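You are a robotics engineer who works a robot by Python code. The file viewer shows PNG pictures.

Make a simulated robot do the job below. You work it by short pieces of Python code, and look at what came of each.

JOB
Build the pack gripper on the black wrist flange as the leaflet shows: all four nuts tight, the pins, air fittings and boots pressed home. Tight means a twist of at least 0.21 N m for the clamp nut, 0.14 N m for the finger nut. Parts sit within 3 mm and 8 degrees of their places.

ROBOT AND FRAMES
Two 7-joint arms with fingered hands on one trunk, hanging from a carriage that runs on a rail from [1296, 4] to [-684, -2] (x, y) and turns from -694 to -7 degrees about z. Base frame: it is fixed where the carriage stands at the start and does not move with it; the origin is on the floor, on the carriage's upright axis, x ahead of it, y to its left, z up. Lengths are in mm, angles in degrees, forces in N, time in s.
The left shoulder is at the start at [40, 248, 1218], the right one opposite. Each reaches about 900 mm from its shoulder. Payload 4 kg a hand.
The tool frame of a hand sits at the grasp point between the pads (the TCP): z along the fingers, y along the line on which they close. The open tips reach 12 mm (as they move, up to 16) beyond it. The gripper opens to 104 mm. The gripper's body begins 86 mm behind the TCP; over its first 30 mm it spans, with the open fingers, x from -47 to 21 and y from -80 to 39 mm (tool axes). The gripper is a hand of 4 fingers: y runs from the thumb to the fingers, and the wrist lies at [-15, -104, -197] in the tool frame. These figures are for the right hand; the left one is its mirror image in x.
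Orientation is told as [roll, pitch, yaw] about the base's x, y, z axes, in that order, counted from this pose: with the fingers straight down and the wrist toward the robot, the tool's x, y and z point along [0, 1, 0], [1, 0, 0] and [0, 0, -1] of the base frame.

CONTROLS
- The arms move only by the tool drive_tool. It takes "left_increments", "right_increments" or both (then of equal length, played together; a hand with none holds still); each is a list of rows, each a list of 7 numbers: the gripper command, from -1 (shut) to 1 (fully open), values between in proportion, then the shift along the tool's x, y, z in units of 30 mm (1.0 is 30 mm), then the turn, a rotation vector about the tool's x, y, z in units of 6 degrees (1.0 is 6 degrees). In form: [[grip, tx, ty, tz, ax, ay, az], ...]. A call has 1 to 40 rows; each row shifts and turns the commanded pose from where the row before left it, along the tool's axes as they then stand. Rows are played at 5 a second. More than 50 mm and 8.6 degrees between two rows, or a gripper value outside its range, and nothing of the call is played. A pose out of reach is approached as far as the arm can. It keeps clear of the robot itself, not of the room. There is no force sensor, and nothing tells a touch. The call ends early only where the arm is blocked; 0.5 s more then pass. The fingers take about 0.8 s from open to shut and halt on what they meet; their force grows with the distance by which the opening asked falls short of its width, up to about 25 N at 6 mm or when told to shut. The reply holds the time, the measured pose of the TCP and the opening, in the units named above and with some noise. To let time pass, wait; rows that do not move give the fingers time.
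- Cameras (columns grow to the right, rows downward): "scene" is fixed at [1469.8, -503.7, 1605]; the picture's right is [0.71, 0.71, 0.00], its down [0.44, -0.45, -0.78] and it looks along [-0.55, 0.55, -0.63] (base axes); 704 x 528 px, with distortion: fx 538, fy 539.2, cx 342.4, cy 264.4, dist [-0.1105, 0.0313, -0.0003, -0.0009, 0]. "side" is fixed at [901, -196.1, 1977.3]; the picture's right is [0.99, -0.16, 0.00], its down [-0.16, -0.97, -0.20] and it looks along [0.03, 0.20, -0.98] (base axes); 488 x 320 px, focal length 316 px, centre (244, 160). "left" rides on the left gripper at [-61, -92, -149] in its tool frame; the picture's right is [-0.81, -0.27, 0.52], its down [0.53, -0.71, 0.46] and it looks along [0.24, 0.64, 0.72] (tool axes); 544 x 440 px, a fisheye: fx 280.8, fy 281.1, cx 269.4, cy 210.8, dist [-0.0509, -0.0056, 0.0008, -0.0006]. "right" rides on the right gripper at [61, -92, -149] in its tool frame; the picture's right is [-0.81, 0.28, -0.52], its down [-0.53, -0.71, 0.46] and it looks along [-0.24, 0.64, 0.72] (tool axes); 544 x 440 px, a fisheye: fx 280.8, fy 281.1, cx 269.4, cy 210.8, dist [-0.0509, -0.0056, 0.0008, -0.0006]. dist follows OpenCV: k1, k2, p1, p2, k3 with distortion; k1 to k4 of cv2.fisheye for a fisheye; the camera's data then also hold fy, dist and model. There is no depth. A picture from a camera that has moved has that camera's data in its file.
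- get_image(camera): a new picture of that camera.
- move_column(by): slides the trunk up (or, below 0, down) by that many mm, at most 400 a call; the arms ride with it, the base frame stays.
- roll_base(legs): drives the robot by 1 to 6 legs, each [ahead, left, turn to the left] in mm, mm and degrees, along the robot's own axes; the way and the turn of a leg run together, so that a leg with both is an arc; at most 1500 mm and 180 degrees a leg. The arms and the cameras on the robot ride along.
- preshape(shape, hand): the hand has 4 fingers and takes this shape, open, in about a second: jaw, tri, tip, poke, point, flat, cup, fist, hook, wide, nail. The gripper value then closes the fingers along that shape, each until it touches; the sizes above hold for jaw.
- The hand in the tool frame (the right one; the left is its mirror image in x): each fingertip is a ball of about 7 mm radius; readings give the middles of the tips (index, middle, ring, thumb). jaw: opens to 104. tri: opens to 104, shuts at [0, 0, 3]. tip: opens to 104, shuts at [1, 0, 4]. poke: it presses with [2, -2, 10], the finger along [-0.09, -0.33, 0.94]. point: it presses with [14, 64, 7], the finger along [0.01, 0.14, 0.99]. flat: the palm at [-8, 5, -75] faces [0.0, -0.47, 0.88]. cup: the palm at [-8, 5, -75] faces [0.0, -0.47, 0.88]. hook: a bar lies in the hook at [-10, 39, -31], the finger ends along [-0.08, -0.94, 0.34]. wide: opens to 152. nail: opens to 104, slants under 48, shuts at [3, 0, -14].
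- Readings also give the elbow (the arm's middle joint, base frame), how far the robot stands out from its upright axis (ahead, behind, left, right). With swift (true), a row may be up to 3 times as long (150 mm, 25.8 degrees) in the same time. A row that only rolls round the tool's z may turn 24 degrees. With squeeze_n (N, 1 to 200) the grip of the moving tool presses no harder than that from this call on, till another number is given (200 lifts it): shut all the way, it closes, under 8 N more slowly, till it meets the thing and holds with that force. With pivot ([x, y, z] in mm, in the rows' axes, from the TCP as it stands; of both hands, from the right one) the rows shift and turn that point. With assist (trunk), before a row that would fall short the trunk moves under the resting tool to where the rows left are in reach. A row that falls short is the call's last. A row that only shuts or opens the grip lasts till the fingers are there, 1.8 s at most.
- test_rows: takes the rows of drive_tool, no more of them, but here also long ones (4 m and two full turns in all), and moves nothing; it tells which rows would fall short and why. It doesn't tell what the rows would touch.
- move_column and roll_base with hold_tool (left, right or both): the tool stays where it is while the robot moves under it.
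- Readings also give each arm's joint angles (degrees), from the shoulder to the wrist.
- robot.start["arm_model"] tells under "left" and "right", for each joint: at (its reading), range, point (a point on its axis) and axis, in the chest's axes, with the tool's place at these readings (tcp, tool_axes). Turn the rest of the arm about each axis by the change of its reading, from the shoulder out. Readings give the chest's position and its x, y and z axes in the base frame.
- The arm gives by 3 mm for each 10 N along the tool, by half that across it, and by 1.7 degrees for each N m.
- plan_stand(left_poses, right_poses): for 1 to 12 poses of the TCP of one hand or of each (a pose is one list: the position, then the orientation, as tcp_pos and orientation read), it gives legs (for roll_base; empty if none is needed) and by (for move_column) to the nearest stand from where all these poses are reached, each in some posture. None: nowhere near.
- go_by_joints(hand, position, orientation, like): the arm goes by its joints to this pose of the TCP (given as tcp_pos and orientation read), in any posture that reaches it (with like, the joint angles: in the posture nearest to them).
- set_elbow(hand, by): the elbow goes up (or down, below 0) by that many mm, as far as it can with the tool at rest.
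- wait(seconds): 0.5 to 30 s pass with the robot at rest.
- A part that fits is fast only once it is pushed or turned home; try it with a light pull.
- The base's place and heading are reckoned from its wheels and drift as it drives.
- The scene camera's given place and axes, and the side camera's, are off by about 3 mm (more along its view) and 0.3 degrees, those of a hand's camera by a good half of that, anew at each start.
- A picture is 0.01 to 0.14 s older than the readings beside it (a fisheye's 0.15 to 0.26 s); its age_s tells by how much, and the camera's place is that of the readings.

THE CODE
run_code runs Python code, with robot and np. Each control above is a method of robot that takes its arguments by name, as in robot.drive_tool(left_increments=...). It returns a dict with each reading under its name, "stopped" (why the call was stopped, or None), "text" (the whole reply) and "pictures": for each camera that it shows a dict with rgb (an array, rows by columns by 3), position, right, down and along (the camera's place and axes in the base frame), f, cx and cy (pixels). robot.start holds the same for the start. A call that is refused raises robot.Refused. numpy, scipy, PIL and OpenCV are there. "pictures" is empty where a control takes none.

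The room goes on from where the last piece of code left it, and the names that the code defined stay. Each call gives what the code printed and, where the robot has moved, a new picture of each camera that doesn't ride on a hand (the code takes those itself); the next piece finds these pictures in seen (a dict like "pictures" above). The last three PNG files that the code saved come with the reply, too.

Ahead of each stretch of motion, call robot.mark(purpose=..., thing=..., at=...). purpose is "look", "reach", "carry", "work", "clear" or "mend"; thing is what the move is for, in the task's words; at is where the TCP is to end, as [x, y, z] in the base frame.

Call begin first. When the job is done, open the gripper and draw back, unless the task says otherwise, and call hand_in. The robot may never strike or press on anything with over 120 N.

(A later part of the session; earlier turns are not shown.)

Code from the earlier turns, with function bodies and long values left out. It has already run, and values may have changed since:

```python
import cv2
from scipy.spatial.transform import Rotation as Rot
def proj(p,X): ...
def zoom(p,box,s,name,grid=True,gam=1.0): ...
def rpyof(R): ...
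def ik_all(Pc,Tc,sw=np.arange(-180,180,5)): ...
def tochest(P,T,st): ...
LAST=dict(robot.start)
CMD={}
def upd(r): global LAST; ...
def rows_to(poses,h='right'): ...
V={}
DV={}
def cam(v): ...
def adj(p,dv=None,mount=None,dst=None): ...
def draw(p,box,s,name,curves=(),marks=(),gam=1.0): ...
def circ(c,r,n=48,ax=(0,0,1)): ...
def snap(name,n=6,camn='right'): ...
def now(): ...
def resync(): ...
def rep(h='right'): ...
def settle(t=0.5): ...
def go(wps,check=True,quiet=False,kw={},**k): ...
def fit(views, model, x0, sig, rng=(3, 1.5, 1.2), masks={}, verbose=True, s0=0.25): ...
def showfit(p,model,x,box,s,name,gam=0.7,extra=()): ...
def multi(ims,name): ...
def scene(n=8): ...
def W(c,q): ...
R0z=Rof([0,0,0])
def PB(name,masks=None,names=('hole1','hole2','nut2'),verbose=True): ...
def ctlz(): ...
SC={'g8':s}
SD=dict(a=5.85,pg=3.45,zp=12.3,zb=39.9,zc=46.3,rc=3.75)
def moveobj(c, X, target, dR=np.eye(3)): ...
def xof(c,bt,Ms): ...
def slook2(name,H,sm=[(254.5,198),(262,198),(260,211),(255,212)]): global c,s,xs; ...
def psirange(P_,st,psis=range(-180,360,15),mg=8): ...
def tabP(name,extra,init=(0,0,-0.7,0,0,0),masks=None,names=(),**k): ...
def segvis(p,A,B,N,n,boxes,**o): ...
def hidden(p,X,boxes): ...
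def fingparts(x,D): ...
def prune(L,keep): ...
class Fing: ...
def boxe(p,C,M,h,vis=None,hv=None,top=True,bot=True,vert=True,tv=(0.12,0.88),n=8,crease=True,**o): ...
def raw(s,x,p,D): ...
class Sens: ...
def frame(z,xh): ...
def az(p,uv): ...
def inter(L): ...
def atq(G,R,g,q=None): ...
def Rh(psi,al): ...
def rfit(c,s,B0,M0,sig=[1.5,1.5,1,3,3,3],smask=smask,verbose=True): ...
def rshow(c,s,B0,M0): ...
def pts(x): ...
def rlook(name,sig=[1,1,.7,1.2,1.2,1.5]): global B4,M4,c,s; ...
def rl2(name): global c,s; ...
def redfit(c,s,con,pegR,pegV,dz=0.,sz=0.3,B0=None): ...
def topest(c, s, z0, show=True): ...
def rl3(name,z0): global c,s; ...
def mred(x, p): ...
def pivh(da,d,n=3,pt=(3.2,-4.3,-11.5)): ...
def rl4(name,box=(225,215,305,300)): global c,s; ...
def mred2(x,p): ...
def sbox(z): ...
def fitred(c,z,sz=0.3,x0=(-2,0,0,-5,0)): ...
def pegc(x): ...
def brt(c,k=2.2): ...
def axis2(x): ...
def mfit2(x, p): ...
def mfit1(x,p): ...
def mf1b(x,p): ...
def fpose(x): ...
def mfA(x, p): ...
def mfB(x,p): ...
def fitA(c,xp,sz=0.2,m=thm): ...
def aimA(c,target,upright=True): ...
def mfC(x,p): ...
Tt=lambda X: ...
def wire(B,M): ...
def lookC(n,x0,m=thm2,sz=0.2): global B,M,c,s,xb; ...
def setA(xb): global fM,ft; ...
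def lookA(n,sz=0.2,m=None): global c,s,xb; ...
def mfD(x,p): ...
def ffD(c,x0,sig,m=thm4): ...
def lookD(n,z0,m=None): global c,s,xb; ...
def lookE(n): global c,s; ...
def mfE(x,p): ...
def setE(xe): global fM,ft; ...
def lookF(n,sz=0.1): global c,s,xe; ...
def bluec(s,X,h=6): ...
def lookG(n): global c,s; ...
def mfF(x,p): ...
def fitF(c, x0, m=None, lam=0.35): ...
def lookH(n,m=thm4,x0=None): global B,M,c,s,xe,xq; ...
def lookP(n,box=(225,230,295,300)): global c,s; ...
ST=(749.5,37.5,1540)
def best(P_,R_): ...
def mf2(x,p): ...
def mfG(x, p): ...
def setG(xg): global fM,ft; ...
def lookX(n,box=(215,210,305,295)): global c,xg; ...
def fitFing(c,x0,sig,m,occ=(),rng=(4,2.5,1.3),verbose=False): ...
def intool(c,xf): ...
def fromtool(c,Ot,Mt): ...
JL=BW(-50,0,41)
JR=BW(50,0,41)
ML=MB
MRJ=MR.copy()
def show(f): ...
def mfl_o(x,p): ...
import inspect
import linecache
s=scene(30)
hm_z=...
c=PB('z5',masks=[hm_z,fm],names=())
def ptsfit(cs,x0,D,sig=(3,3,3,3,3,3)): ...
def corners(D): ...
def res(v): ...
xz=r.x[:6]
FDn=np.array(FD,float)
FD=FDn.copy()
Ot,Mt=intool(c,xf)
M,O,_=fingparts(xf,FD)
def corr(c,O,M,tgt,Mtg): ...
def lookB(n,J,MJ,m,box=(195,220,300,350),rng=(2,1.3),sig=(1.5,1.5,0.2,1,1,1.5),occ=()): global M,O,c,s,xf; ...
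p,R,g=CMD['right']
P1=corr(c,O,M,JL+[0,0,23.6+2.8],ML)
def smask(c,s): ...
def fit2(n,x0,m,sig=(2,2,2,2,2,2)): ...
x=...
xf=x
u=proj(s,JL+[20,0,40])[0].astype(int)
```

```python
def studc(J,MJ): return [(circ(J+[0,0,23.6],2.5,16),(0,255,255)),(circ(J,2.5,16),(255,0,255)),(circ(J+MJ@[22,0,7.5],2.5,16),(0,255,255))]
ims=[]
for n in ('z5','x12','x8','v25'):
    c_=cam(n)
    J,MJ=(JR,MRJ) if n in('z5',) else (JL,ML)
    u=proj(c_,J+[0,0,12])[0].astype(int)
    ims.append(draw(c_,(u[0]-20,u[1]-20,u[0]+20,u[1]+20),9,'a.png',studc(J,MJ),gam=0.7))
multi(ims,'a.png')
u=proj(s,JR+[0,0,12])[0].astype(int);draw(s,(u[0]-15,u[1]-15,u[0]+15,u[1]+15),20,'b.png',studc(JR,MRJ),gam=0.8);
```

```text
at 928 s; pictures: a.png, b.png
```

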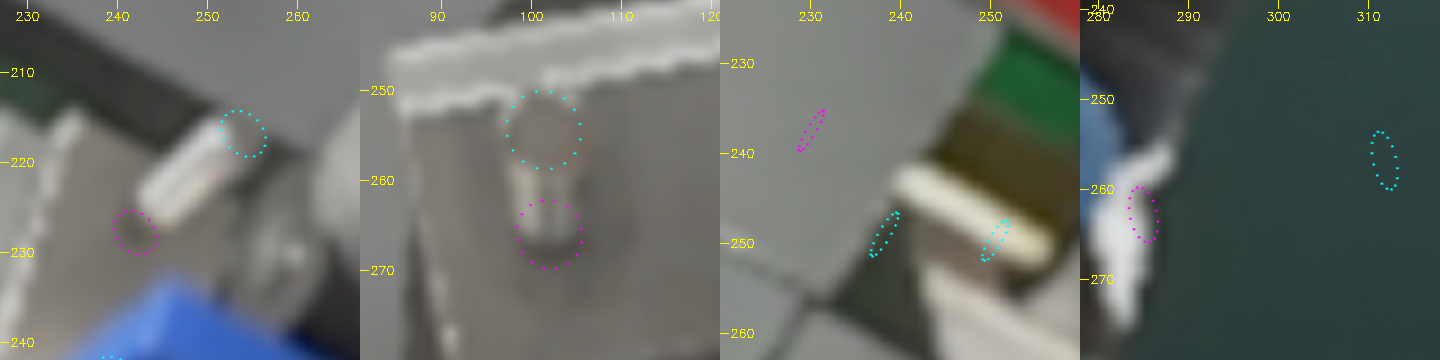

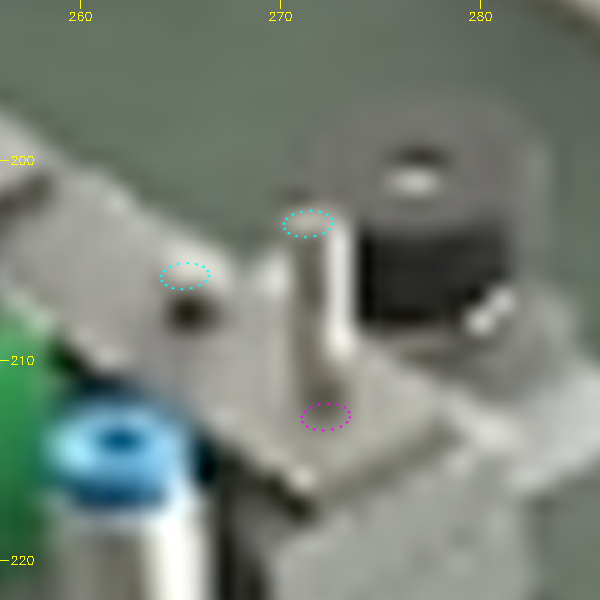

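```python
Ot,Mt=intool(c,xf);M,O,_=fingparts(xf,FD)
p,R,g=CMD['right']
P1=corr(c,O,M,JL+[0,0,23.6+1.8],ML);print(P1[0]-p)
go([P1],v=2,w=1.2,quiet=True);settle(0.9)
def lookB(n,J,MJ,m,box=(195,220,300,350),occ=()):
    global c,s,xf,M,O,Ot,Mt
    snap(n,8);c0=cam(n);x0=fromtool(c0,Ot,Mt);M_,O_,B_=fingparts(x0,FD)
    hulls=[[tuple(u) for u in cv2.convexHull(proj(c0,np.array([C+Mm@((np.array(h)+1.5)*[i,j,k]) for i in(1,-1) for j in(1,-1) for k in(1,-1)])).astype(np.float32))[:,0]] for C,Mm,h in B_]
    c=PB(n,masks=[m]+hulls+list(occ),names=(),verbose=True);s=scene(30);SC[n]=s
    x0=fromtool(c,Ot,Mt);xf=fit2(n,x0,m);Ot,Mt=intool(c,xf)
    M,O,_=fingparts(xf,FD);print('in hand change',xf-x0);print('hole',O-J,'inner hole',O+M@[22,0,0]-(J+MJ@[22,0,0]),'rot',np.degrees(Rot.from_matrix(M@MJ.T).as_rotvec()),'read-ctl',now()[0]-ctlz(),LAST['right_fingertips'])
    u=proj(s,O+M@[20,0,15])[0].astype(int);ex=[(circ(J+[0,0,23.6],2.5,16),(0,255,255)),(circ(J+MJ@[22,0,7.5],2.5,16),(0,255,255))]
    multi([showfit(c,Fing(xf),xf,box,6,'b.png',gam=0.7,extra=ex),showfit(s,Fing(xf),xf,(u[0]-22,u[1]-22,u[0]+22,u[1]+22),17,'b.png',gam=0.7,extra=ex)],'b.png')
lookB('z8',JL,ML,hm_z)
```

```text
[-0.12  0.88 -0.97]
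z8 dv [ 1.8  -1.02 -1.23  0.03  0.04 -0.04] sd [0.18 0.22 0.28] edges 168 0.14 pts {} tcp [ 650.09   52.63 1050.22] rpy [-1.16 -1.81 -2.99]
in hand change [-0.15  0.68 -0.03 -2.08  0.68 -3.39]
hole [-0.43  0.85 26.91] inner hole [-0.45 -0.2  26.4 ] rot [ 0.73  1.31 -2.75] read-ctl [0.11 0.34 0.16] [[9.4, 7.2, 5.3], [-9.3, 7.0, 4.2], [-24.6, -3.9, -65.7], [1.3, -7.4, 3.0]]
at 930 s; pictures: scene, side, b.png
```

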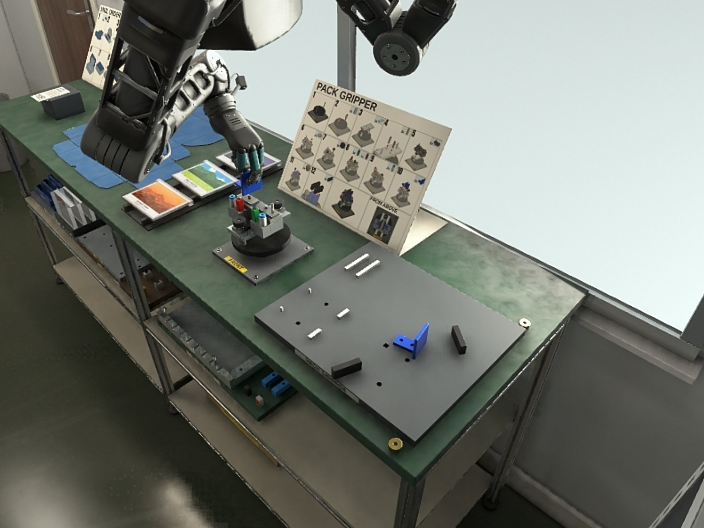

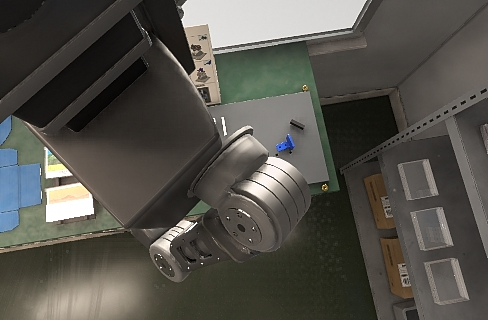

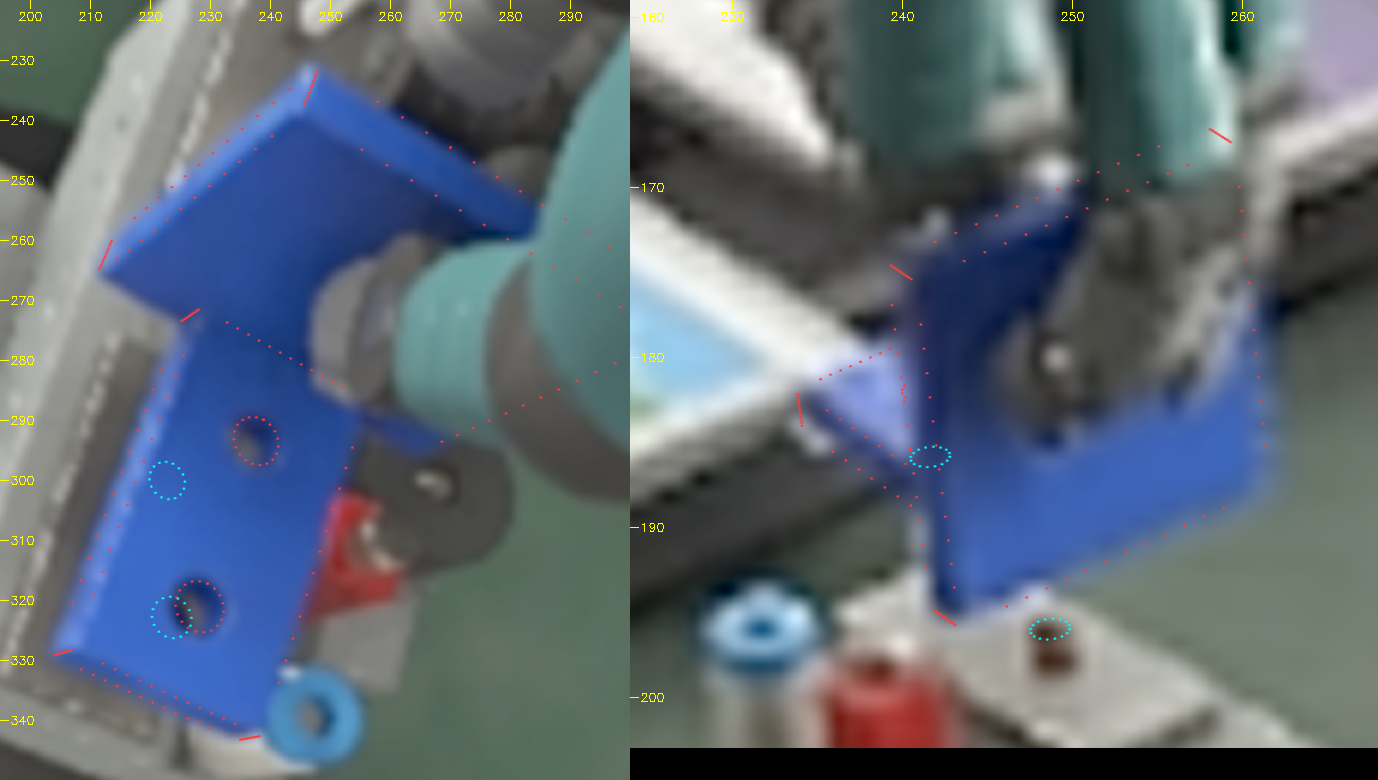

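```python
for n in ('z2','z3','z5','z6','z7','z8'): print(n,V[n]['cmd'][0].round(2),rpyof(V[n]['cmd'][1]).round(2),'|',V[n]['tcp'].round(2),rpyof(V[n]['R']).round(2),V[n]['tips'])
print(robot.test_rows(right_increments=[[-1,0,0,0,0,0,0]])['text'])
print(ctlz(),now()[0])
print(LAST['text'])
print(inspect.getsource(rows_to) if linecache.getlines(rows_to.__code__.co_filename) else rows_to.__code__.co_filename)
```

```text
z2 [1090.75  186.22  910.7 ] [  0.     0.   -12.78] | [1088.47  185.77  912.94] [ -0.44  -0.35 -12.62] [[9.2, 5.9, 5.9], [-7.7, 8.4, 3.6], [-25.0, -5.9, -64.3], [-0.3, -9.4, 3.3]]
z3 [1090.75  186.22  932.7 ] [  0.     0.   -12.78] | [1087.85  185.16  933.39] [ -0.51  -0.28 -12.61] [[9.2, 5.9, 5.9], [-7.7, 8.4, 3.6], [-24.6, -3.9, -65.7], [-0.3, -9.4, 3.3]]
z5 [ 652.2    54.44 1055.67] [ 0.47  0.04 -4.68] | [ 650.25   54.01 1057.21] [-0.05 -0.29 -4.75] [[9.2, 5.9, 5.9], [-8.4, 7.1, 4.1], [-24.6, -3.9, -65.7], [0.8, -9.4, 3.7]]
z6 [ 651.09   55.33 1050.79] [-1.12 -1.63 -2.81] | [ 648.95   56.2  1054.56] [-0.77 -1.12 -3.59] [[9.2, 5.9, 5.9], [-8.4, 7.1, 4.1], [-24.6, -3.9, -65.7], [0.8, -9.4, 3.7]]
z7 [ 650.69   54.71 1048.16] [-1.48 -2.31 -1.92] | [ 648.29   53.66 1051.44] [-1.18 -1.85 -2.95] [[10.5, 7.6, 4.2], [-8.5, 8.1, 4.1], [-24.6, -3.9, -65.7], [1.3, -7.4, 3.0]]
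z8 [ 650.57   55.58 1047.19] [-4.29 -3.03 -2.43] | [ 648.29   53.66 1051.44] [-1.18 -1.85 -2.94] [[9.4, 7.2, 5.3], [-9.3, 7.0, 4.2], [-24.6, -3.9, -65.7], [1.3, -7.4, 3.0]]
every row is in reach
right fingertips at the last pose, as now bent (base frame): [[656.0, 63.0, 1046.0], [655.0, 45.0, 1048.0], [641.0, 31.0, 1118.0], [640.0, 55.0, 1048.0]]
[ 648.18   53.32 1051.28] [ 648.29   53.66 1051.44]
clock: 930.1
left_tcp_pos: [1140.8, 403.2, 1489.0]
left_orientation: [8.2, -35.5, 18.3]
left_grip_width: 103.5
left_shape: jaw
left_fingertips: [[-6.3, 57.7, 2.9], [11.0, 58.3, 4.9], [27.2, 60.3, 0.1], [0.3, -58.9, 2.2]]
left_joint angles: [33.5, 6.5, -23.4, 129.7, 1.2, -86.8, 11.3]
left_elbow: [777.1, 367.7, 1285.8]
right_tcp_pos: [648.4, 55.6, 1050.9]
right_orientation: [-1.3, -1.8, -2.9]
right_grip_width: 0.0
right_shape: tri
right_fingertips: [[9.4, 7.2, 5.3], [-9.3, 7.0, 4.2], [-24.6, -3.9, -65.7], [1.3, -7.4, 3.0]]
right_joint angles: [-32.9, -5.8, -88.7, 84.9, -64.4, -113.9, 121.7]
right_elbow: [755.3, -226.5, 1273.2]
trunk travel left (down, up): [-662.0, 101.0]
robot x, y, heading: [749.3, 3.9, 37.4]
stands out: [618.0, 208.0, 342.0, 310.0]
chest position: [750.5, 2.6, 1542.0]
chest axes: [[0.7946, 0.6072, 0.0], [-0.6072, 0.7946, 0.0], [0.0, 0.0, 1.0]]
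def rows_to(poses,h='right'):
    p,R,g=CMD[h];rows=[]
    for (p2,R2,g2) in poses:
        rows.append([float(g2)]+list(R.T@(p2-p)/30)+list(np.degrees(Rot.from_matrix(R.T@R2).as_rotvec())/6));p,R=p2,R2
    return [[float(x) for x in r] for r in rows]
at 930 s; pictures: scene, side
```

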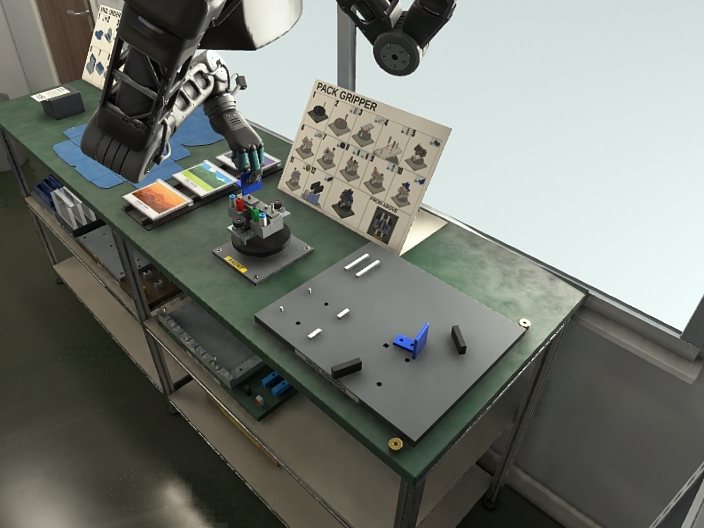

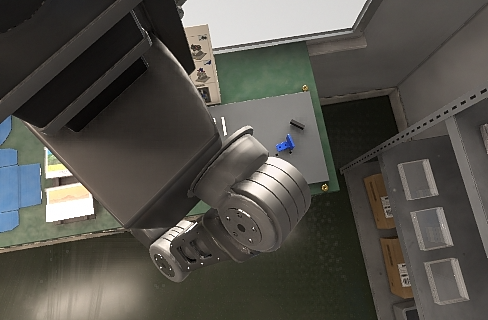

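```python
am=robot.start['arm_model']['right'];print({k:(v if k!='joints' else None) for k,v in am.items()} if isinstance(am,dict) else am)
try:
    for j in am['joints']: print(j)
except Exception as e: print(e)
t0,R0_=now()
for rot in ([-3,0,0],[3,0,0],[0,-3,0],[0,3,0],[0,0,-3],[0,0,3],[0,0,10],[0,0,-10]):
    r_=R0_.T@np.array(rot,float)/6
    print(rot,robot.test_rows(right_increments=[[-1,0,0,0]+[float(v)/2 for v in r_]]*2)['text'][:200])
```

```text
{'at': [60.52, 16.19, -23.58, 97.57, 25.17, -112.16, 26.78], 'range': [[-66.0, 170.0], [-23.0, 147.0], [-147.0, 147.0], [2.0, 144.0], [-164.0, 164.0], [-115.0, 115.0], [-172.0, 172.0]], 'point': [[40.0, -176.5, 0.0], [40.0, -248.3, 0.0], [121.4, -275.4, -46.0], [328.1, -326.9, -130.5], [404.6, -286.9, -52.0], [508.1, -187.1, 138.9], [541.2, -187.1, 95.0]], 'axis': [[0.0, -1.0, 0.0], [-0.4922, 0.0, -0.8705], [0.836, -0.2789, -0.4726], [-0.0256, -0.8802, 0.474], [0.4333, 0.4175, 0.7987], [0.36, -0.8926, 0.2713], [0.6018, -0.0001, -0.7987]], 'slides': [False, False, False, False, False, False, False], 'tcp': [612.6, -172.2, -58.4], 'tool_axes': [[-0.0002, 1.0, -0.0002], [1.0, 0.0002, 0.0], [0.0, -0.0002, -1.0]]}
'joints'
[-3, 0, 0] every row is in reach
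right fingertips at the last pose, as now bent (base frame): [[656.0, 62.0, 1046.0], [655.0, 45.0, 1048.0], [641.0, 35.0, 1119.0], [640.0, 55.0, 1048.0]]
[3, 0, 0] every row is in reach
right fingertips at the last pose, as now bent (base frame): [[656.0, 63.0, 1047.0], [655.0, 45.0, 1047.0], [641.0, 28.0, 1116.0], [640.0, 56.0, 1048.0]]
[0, -3, 0] every row is in reach
right fingertips at the last pose, as now bent (base frame): [[656.0, 63.0, 1047.0], [655.0, 45.0, 1048.0], [637.0, 31.0, 1117.0], [640.0, 55.0, 1048.0]]
[0, 3, 0] every row is in reach
right fingertips at the last pose, as now bent (base frame): [[655.0, 63.0, 1046.0], [654.0, 45.0, 1047.0], [644.0, 31.0, 1118.0], [640.0, 55.0, 1048.0]]
[0, 0, -3] every row is in reach
right fingertips at the last pose, as now bent (base frame): [[656.0, 62.0, 1046.0], [654.0, 44.0, 1048.0], [639.0, 31.0, 1118.0], [640.0, 56.0, 1048.0]]
[0, 0, 3] every row is in reach
right fingertips at the last pose, as now bent (base frame): [[655.0, 63.0, 1046.0], [655.0, 45.0, 1048.0], [642.0, 31.0, 1118.0], [640.0, 55.0, 1048.0]]
[0, 0, 10] every row is in reach
right fingertips at the last pose, as now bent (base frame): [[654.0, 64.0, 1046.0], [656.0, 46.0, 1048.0], [645.0, 30.0, 1118.0], [640.0, 54.0, 1048.0]]
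[0, 0, -10] right hand would fall short: row 1, 2 (row 1: the arm would meet the robot's body; short by 0.0 mm and 5.0 degrees; no clear posture reaches the last pose from here; it does with the tool turned by [3
at 930 s; pictures: scene, side
```

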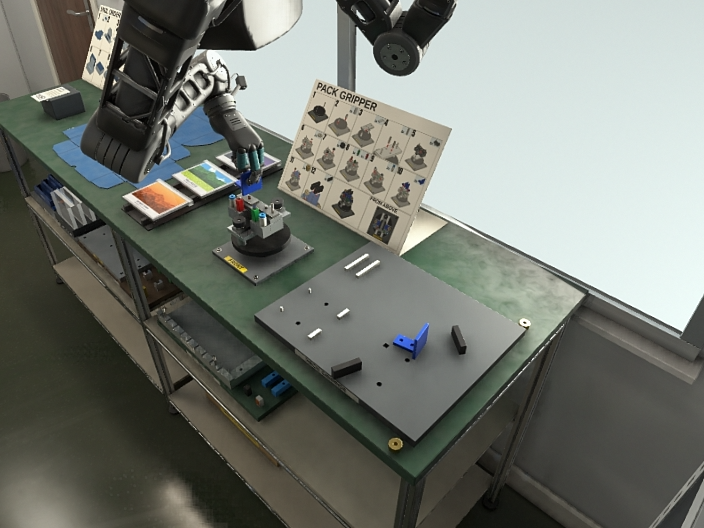

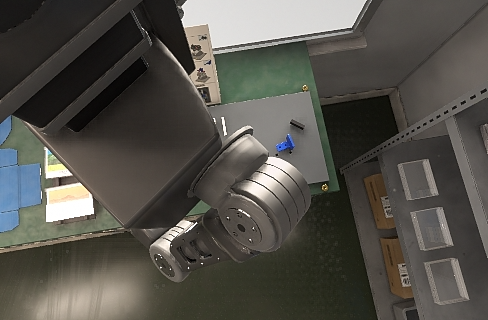

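```python
for rot in ([0,0,-10],[-6,0,0],[0,-6,0],[6,0,0],[0,6,0]):
    r_=R0_.T@np.array(rot,float)/6
    print(rot,robot.test_rows(right_increments=[[-1,0,0,0]+[float(v)/4 for v in r_]]*4)['text'].split('right fingertips')[0][:700])
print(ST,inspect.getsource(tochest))
poses=[[648,54,1052,-1,-2,-3],[648,54,1022,-1,-2,-3],[648,54,1052,-5,-3,-8],[674,56,1075,-3,-3,-5]]
for q in poses: print(q,robot.plan_stand(right_poses=[q]))
for dx,dz in ((0,0),(0,50),(0,95),(-50,0),(-100,0),(-150,0)):
    ST_=list(ST);
    Pc,Tc=tochest(np.array([648.-dx,54,1052-dz]),R0_,ST);o=ik_all(Pc,Tc);o=o[(o[:,5]<0)&(o[:,2]<-40)&(o[:,2]>-110)]
    print(dx,dz);print(np.round(o[::2,:11],0))
```

```text
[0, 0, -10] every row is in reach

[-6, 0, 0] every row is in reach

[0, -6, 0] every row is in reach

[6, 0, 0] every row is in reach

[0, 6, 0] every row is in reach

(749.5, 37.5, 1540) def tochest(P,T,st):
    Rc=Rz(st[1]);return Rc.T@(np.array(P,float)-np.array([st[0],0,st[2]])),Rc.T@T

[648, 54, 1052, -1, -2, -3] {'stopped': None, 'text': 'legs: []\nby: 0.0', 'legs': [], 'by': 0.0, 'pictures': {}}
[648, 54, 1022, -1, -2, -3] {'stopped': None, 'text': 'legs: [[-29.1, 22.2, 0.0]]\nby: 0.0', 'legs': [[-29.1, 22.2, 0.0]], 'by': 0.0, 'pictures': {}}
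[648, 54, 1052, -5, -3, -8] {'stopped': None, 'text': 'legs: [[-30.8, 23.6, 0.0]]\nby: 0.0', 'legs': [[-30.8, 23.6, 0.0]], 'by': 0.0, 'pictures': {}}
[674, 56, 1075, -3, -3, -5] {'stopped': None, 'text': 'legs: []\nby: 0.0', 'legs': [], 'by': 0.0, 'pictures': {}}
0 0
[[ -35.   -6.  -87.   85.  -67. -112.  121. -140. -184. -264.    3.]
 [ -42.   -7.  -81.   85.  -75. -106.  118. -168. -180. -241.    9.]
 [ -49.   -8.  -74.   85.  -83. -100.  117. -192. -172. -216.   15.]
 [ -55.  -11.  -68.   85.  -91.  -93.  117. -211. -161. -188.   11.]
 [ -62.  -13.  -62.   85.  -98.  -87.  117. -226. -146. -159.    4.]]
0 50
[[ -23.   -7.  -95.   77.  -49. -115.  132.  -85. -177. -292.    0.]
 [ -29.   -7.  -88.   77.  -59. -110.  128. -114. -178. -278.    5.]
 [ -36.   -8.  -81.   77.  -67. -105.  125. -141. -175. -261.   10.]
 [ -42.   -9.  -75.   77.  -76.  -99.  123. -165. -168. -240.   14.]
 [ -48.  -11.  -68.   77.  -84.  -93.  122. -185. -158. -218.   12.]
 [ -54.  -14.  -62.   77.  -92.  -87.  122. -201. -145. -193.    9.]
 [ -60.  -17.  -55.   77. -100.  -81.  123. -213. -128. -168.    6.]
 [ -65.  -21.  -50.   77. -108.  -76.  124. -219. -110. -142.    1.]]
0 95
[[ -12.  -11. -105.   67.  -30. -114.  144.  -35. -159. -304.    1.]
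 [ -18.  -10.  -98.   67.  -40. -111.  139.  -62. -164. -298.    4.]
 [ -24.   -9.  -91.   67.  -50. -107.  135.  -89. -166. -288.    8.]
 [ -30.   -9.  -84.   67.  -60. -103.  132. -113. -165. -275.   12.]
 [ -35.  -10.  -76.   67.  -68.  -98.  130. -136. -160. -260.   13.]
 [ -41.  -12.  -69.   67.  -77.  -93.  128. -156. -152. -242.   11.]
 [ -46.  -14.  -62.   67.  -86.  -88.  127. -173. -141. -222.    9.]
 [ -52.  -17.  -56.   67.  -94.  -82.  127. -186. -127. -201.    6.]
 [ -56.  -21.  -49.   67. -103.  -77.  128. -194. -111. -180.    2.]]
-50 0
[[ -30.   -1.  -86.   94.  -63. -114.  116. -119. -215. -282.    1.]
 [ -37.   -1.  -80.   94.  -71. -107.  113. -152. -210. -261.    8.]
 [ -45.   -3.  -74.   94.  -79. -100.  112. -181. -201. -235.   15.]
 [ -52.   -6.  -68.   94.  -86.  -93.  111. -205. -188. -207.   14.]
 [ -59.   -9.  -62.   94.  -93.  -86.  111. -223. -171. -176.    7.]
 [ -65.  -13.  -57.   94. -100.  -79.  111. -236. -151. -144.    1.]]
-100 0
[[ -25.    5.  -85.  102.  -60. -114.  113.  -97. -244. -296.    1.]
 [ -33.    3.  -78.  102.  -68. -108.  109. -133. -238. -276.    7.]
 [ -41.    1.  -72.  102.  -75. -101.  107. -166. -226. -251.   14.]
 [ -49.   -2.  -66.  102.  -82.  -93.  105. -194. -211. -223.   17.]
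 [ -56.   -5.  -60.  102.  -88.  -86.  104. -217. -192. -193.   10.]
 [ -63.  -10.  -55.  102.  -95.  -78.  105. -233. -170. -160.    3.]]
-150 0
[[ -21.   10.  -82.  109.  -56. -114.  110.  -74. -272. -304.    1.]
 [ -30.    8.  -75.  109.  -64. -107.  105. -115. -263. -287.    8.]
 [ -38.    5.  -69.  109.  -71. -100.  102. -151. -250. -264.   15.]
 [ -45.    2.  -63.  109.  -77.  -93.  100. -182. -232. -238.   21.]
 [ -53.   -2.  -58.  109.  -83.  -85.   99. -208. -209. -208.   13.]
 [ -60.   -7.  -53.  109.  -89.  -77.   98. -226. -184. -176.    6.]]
at 930 s; pictures: scene, side
```

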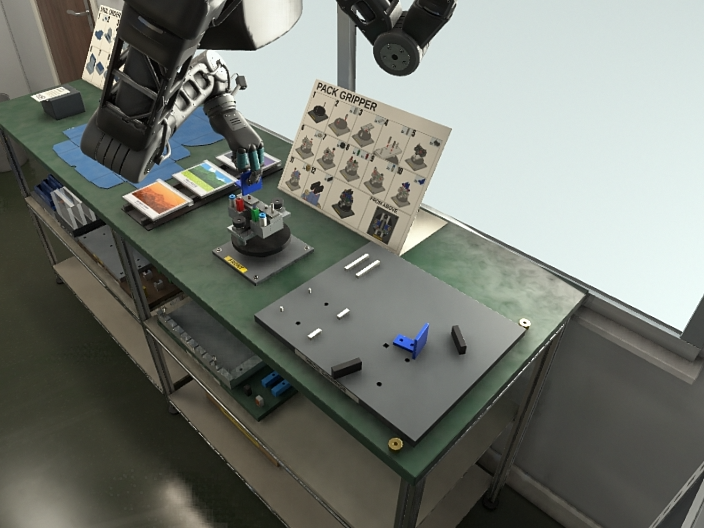

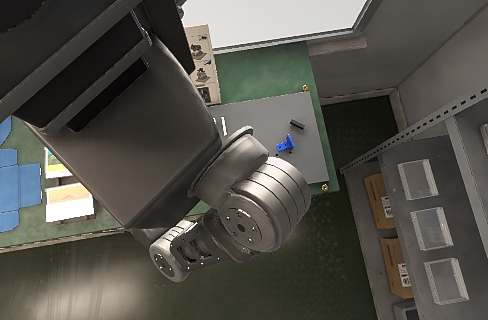

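```python
ps=[[648,54,1022,-5,-4,-8],[648,54,1060,-5,-4,-8],[648,54,1022,5,4,-8],[648,54,1022,-5,4,-8],[648,54,1022,5,-4,-8],[674,56,1075,-4,-4,-8],[674,56,1030,-4,-4,-8],[611,55,1005,0,0,10]]
print(robot.plan_stand(right_poses=ps))
print(robot.plan_stand(right_poses=ps+[[1208,266,875,0,0,45],[1202,-113,875,0,0,45],[1108,60,920,0,0,-168],[1143,125,895,0,0,0]]))
for q in ps: print(q,robot.plan_stand(right_poses=[q])['legs'])
ST0=ST
for xb in (749.5,700,680,650):
    ST=(xb,37.5,1540)
    print(xb,[[psi for psi in range(-60,300,15) if (lambda b: b is not None and b[10]>3)(best(P_,Rh(psi,0)))] for P_ in ([1208,266,875],[1202,-113,875],[1108,60,920])])
ST=ST0
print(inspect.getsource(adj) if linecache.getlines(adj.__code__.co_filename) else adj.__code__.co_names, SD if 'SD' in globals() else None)
```

```text
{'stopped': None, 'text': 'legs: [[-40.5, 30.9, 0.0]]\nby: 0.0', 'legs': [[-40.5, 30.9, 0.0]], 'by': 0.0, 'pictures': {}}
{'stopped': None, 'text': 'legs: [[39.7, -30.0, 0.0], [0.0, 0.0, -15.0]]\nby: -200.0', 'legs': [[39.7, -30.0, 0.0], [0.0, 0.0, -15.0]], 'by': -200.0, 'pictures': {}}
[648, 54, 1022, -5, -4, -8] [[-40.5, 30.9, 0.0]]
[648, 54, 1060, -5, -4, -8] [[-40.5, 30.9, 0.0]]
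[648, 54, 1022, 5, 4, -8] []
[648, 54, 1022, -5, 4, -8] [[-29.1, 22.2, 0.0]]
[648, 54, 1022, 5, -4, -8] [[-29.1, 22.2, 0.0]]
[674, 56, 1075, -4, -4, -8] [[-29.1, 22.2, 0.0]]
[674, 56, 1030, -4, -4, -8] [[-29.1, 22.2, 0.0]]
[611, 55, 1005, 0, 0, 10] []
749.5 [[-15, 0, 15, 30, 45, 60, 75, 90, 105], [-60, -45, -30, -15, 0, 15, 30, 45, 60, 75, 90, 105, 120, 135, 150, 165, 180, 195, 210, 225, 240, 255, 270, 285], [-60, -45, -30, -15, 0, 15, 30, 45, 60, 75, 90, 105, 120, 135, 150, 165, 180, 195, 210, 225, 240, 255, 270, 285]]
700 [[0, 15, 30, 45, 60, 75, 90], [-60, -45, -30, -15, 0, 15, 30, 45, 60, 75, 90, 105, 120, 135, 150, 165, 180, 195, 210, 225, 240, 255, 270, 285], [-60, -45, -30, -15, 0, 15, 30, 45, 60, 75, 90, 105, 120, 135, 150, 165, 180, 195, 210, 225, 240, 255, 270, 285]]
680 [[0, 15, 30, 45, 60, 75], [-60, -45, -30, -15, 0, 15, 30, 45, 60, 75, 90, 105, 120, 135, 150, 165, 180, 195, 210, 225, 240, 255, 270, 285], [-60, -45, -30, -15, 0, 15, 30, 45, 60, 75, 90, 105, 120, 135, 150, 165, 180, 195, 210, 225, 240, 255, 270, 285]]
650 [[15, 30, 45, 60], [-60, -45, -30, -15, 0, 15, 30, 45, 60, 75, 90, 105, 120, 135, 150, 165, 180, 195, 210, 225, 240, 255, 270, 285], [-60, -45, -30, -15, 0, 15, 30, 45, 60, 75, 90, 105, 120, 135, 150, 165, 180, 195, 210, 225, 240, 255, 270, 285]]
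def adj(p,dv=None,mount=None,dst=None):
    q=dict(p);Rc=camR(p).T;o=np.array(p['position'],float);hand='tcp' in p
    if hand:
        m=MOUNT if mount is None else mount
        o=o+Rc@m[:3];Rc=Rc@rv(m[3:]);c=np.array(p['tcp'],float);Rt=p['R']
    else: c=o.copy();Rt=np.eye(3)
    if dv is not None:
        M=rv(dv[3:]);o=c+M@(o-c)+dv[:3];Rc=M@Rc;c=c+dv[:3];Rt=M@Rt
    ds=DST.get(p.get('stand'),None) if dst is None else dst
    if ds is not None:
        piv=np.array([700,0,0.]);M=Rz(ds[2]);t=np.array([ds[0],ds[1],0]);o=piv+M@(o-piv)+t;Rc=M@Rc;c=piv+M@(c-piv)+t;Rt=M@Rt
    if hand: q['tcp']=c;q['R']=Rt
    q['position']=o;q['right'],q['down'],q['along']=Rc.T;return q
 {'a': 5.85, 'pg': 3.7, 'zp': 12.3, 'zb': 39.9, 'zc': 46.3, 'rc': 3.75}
at 930 s; pictures: scene, side
```

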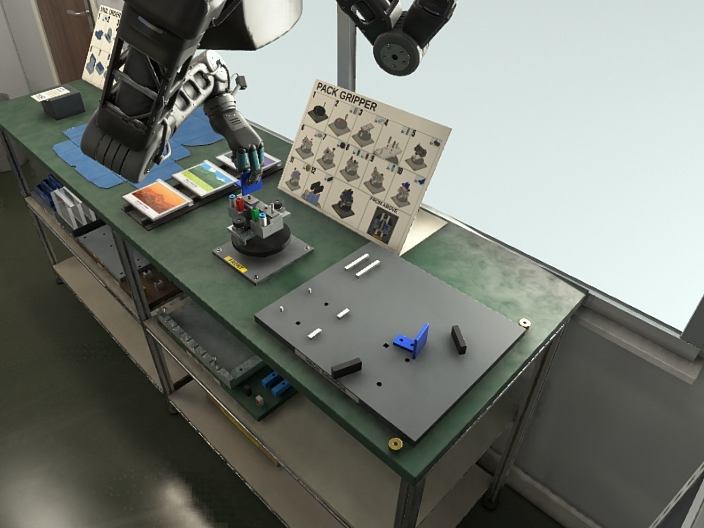

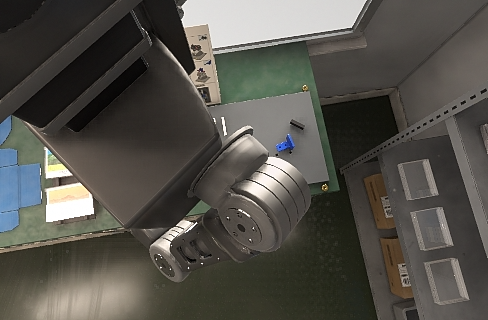

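```python
def play(poses,h='right',quiet=False,**kw):
    r=None
    for i in range(0,len(poses),40):
        ch=poses[i:i+40]
        r=upd(robot.drive_tool(**{h+'_increments':rows_to(ch,h)},**kw));CMD[h]=[np.array(ch[-1][0],float),ch[-1][1],ch[-1][2]]
        ex=[l for l in r['text'].split('\n') if l.split(':')[0] not in KEYS0]
        if ex: print('REPLY',ex)
        if r['stopped']: print('STOPPED',r['stopped']);print(r['text']);break
    if not quiet: rep(h)
    return r
KEYS0=set(l.split(':')[0] for l in LAST['text'].split('\n'))
resync();p,R,g=CMD['right']
robot.mark(purpose='carry',thing='blue finger',at=[648,54,1024])
play([(p+[0,0,2.5],R,g),(p+[0,0,5],R,g)]);
r=upd(robot.roll_base(legs=[[-51.6,39.5,0]],hold_tool='right'));print(r['text'])
```

```text
REPLY ["right joints allow a turn about the tool's z of: [0.0, -240.0]"]
t 931.0 tcp [ 648.17   52.45 1056.67] rpy [-1.2  -1.8  -2.93] err [-0.12 -1.21  0.22] [-0.01  0.05  0.01] w 0.0 q [-32.4, -5.7, -89.7, 85.7, -64.1, -115.1, 121.4] Lelb [779.5, 368.3, 1285.0] chest z 1541.6
  tips [[9.4, 7.2, 5.3], [-9.3, 7.0, 4.2], [-24.6, -3.9, -65.7], [0.5, -9.1, 2.8]]
clock: 933.0
left_tcp_pos: [1074.7, 405.4, 1488.8]
left_orientation: [8.2, -35.5, 18.3]
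left_grip_width: 103.5
left_shape: jaw
left_fingertips: [[-6.3, 57.7, 2.9], [11.0, 58.3, 4.9], [27.2, 60.3, 0.1], [0.3, -58.9, 2.2]]
left_joint angles: [33.6, 6.5, -23.4, 129.7, 1.2, -86.9, 11.3]
left_elbow: [709.9, 365.7, 1286.7]
right_tcp_pos: [648.4, 54.2, 1057.0]
right_orientation: [-1.3, -1.8, -2.9]
right_grip_width: 0.0
right_shape: tri
right_fingertips: [[9.4, 7.2, 5.3], [-9.3, 7.0, 4.2], [-24.6, -3.9, -65.7], [0.5, -9.1, 2.8]]
right_joint angles: [-28.9, 1.2, -86.0, 97.6, -62.9, -114.3, 114.6]
right_elbow: [729.2, -245.3, 1254.0]
trunk travel left (down, up): [-662.0, 101.0]
robot x, y, heading: [686.5, 3.3, 37.2]
stands out: [618.0, 184.0, 342.0, 307.0]
chest position: [683.9, 1.9, 1541.4]
chest axes: [[0.7946, 0.6072, 0.0], [-0.6072, 0.7946, 0.0001], [0.0001, 0.0, 1.0]]
at 933 s; pictures: scene, side
```

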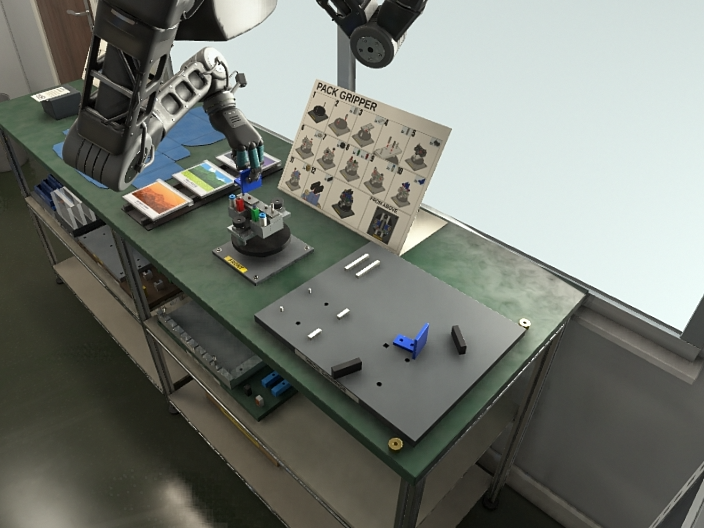

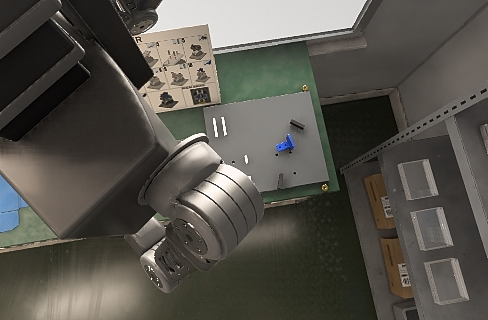

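```python
ST=(684.5,37.4,1541)
r=upd(robot.set_elbow(hand='right',by=35));print([l for l in r['text'].split('\n') if l.startswith('right') or l.split(':')[0] not in KEYS0])
settle(0.6);resync();lookB('z9',JL,ML,hm_z)
```

```text
['right_tcp_pos: [647.8, 53.5, 1057.0]', 'right_orientation: [-1.3, -1.8, -2.9]', 'right_grip_width: 0.0', 'right_shape: tri', 'right_fingertips: [[9.3, 6.5, 4.7], [-9.3, 7.0, 4.2], [-24.6, -3.9, -65.7], [0.6, -9.2, 3.5]]', 'right_joint angles: [-39.4, -0.4, -77.3, 97.6, -73.8, -105.1, 110.7]', 'right_elbow: [690.3, -266.9, 1288.2]']
z9 dv [ 1.53  0.2  -1.11  0.01  0.01 -0.02] sd [0.2  0.23 0.29] edges 159 0.14 pts {} tcp [ 649.53   53.05 1055.18] rpy [-1.19 -1.81 -2.95]
in hand change [-0.55 -1.77 -0.   -1.    0.39  1.51]
hole [-1.54 -0.54 31.87] inner hole [-1.55 -1.   31.23] rot [-0.29  1.69 -1.21] read-ctl [-0.35 -1.35 -0.06] [[9.3, 6.5, 4.7], [-9.3, 7.0, 4.2], [-24.6, -3.9, -65.7], [0.6, -9.2, 3.5]]
at 935 s; pictures: scene, side, b.png
```

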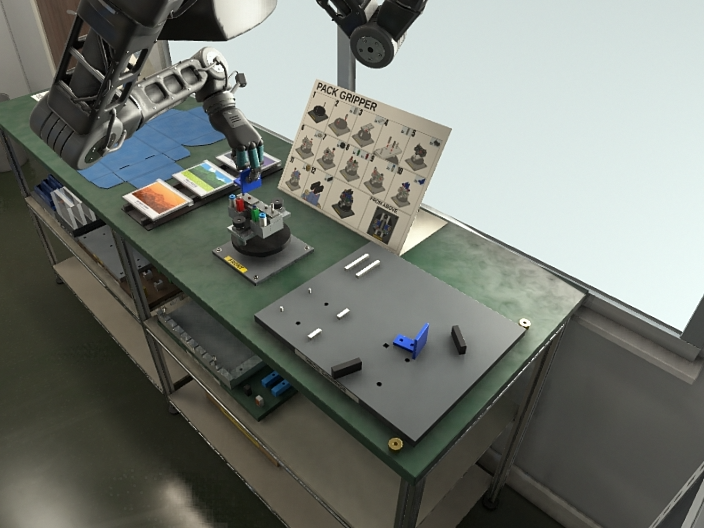

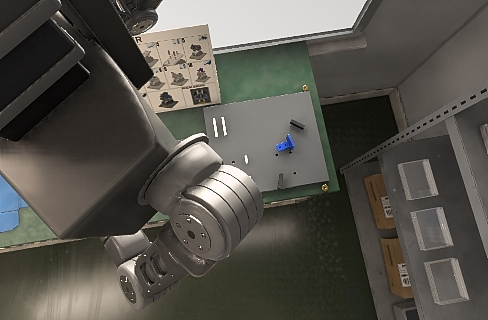

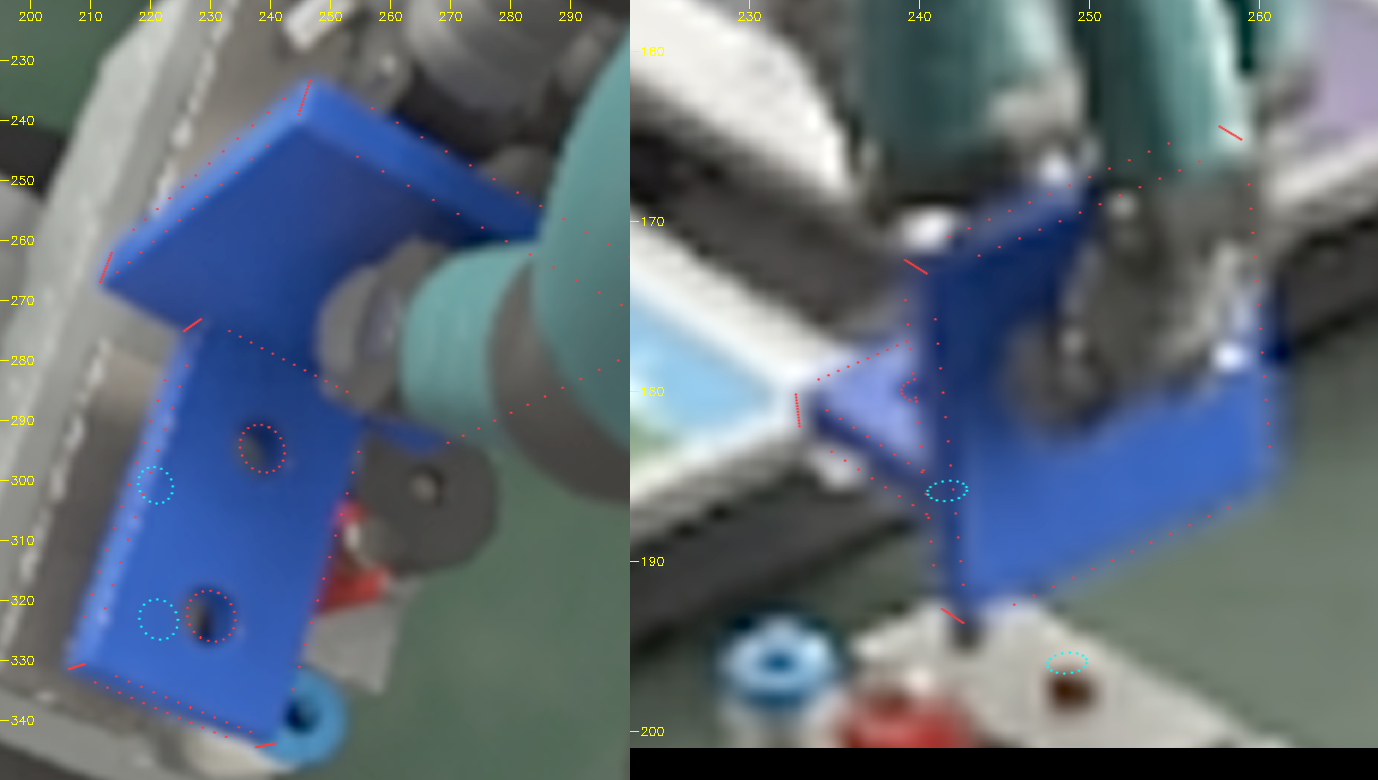

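```python
x=xf.copy()
for i in range(6):
    settle(0.5);snap('tmp',3);DV['tmp']=DV['z9'];c_=cam('tmp')
    x=fit([c_],Fing(x),x,[2,2,0.2,2,2,2],rng=(2.5,1.5,1.3),masks={0:[hm_z]},verbose=False)
    print(LAST['clock'],x-np.r_[JL,0,0,0.66],c_['tcp'],LAST['right_fingertips'])
```

```text
935.2 [-1.47 -0.54 31.82  0.28  1.81 -1.04] [ 649.53   53.04 1055.18] [[9.3, 6.5, 4.7], [-9.3, 7.0, 4.2], [-24.6, -3.9, -65.7], [0.6, -9.2, 3.5]]
935.7 [-1.44 -0.55 31.79  0.42  1.74 -1.02] [ 649.52   53.04 1055.18] [[9.3, 6.5, 4.7], [-9.3, 7.0, 4.2], [-24.6, -3.9, -65.7], [0.6, -9.2, 3.5]]
936.2 [-1.52 -0.63 31.71  0.15  2.13 -1.15] [ 649.51   53.04 1055.17] [[9.3, 6.5, 4.7], [-9.3, 7.0, 4.2], [-24.6, -3.9, -65.7], [0.6, -9.2, 3.5]]
936.7 [-1.43 -0.65 31.66  0.3   1.93 -0.98] [ 649.51   53.04 1055.17] [[9.3, 6.5, 4.7], [-9.3, 7.0, 4.2], [-24.6, -3.9, -65.7], [0.6, -9.2, 3.5]]
937.2 [-1.43 -0.73 31.59 -0.01  1.96 -1.02] [ 649.51   53.04 1055.17] [[9.3, 6.5, 4.7], [-9.3, 7.0, 4.2], [-24.6, -3.9, -65.7], [0.6, -9.2, 3.5]]
937.7 [-1.39 -0.68 31.54  0.05  1.9  -1.13] [ 649.52   53.04 1055.17] [[9.3, 6.5, 4.7], [-9.3, 7.0, 4.2], [-24.6, -3.9, -65.7], [0.6, -9.2, 3.5]]
at 938 s; pictures: scene, side
```

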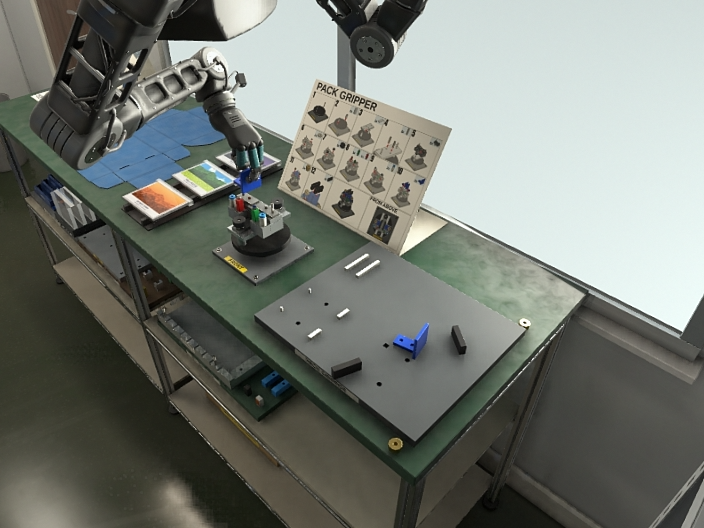

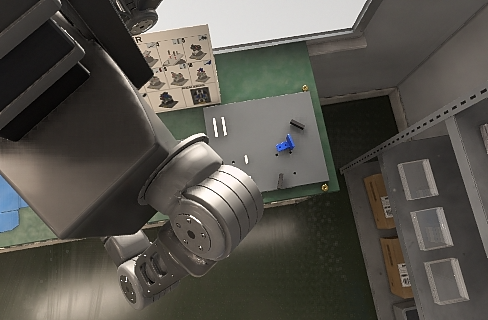

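```python
KEYS0|={"right joints allow a turn about the tool's z of"}
p,R,g=CMD['right']
P1=corr(c,O,M,JL+[0,0,23.6+3.5],ML);print(P1[0]-p)
go([P1],v=3,w=1.5,quiet=True);settle(0.9)
lookB('z10',JL,ML,hm_z);print(LAST['right_joint angles'])
```

```text
[ 0.61  1.21 -3.61]
z10 dv [ 2.08 -1.62 -0.52  0.01  0.02 -0.04] sd [0.19 0.23 0.29] edges 176 0.17 pts {} tcp [ 652.09   54.48 1051.78] rpy [-0.84 -3.48 -1.82]
in hand change [-0.25  0.66  0.57  0.48  0.33 -0.5 ]
hole [ 1.71  0.92 27.88] inner hole [ 1.71  0.7  27.76] rot [ 0.48  0.33 -0.56] read-ctl [ 0.77  0.82 -0.31] [[9.3, 6.5, 4.7], [-9.3, 7.0, 4.2], [-24.6, -3.9, -65.7], [1.6, -8.9, 2.9]]
[-42.0, -1.1, -75.0, 96.2, -78.0, -101.9, 110.3]
at 940 s; pictures: scene, side, b.png
```

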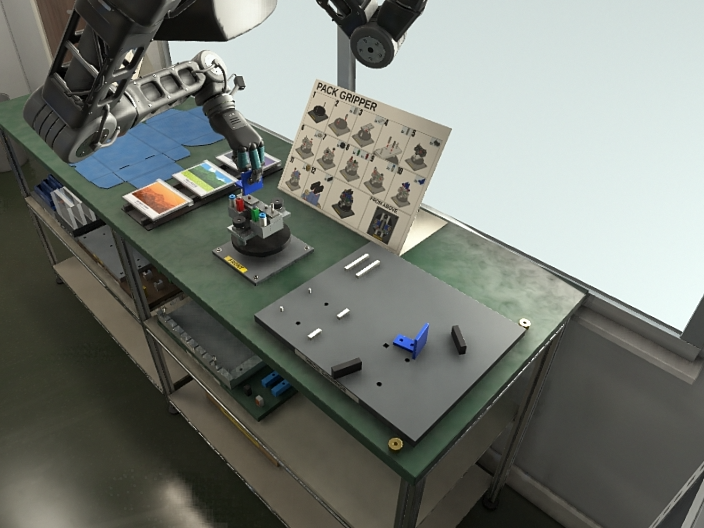

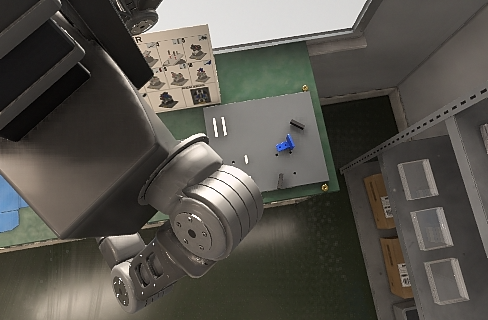

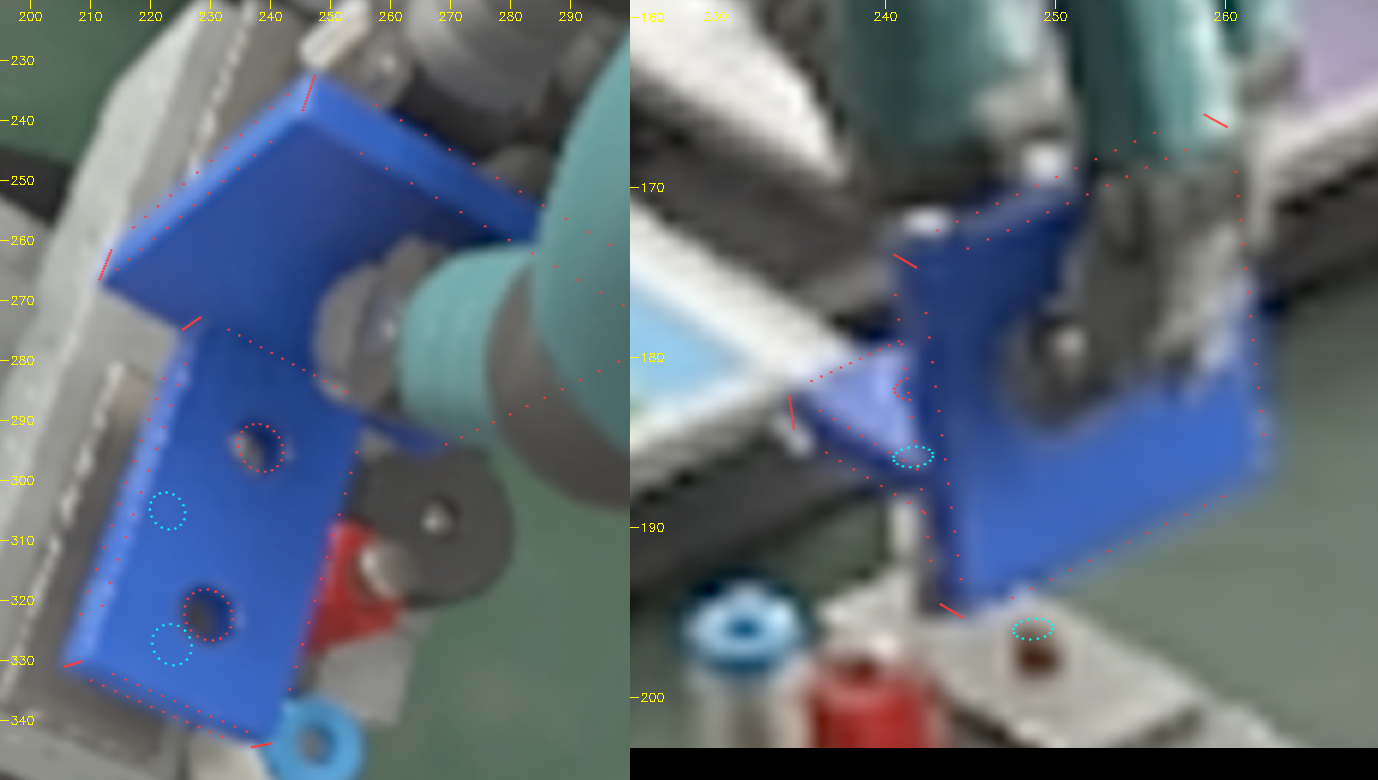

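```python
p,R,g=CMD['right']
play([(p+[-0.8,-0.4,-1.2],R,g),(p+[-1.6,-0.8,-2.4],R,g)],quiet=True);settle(0.9)
lookB('z11',JL,ML,hm_z)
```

```text
z11 dv [ 1.19 -1.41 -1.5   0.01  0.02 -0.04] sd [0.17 0.22 0.28] edges 179 0.16 pts {} tcp [ 649.43   53.57 1050.15] rpy [-0.85 -3.54 -1.88]
in hand change [ 0.06 -0.1  -0.12 -0.04  0.26  0.08]
hole [-0.86 -0.07 26.09] inner hole [-0.86 -0.27 25.89] rot [ 0.42  0.52 -0.53] read-ctl [0.7  0.69 1.54] [[9.3, 6.5, 4.7], [-9.3, 7.0, 4.2], [-24.6, -3.9, -65.7], [1.6, -8.9, 2.9]]
at 942 s; pictures: scene, side, b.png
```

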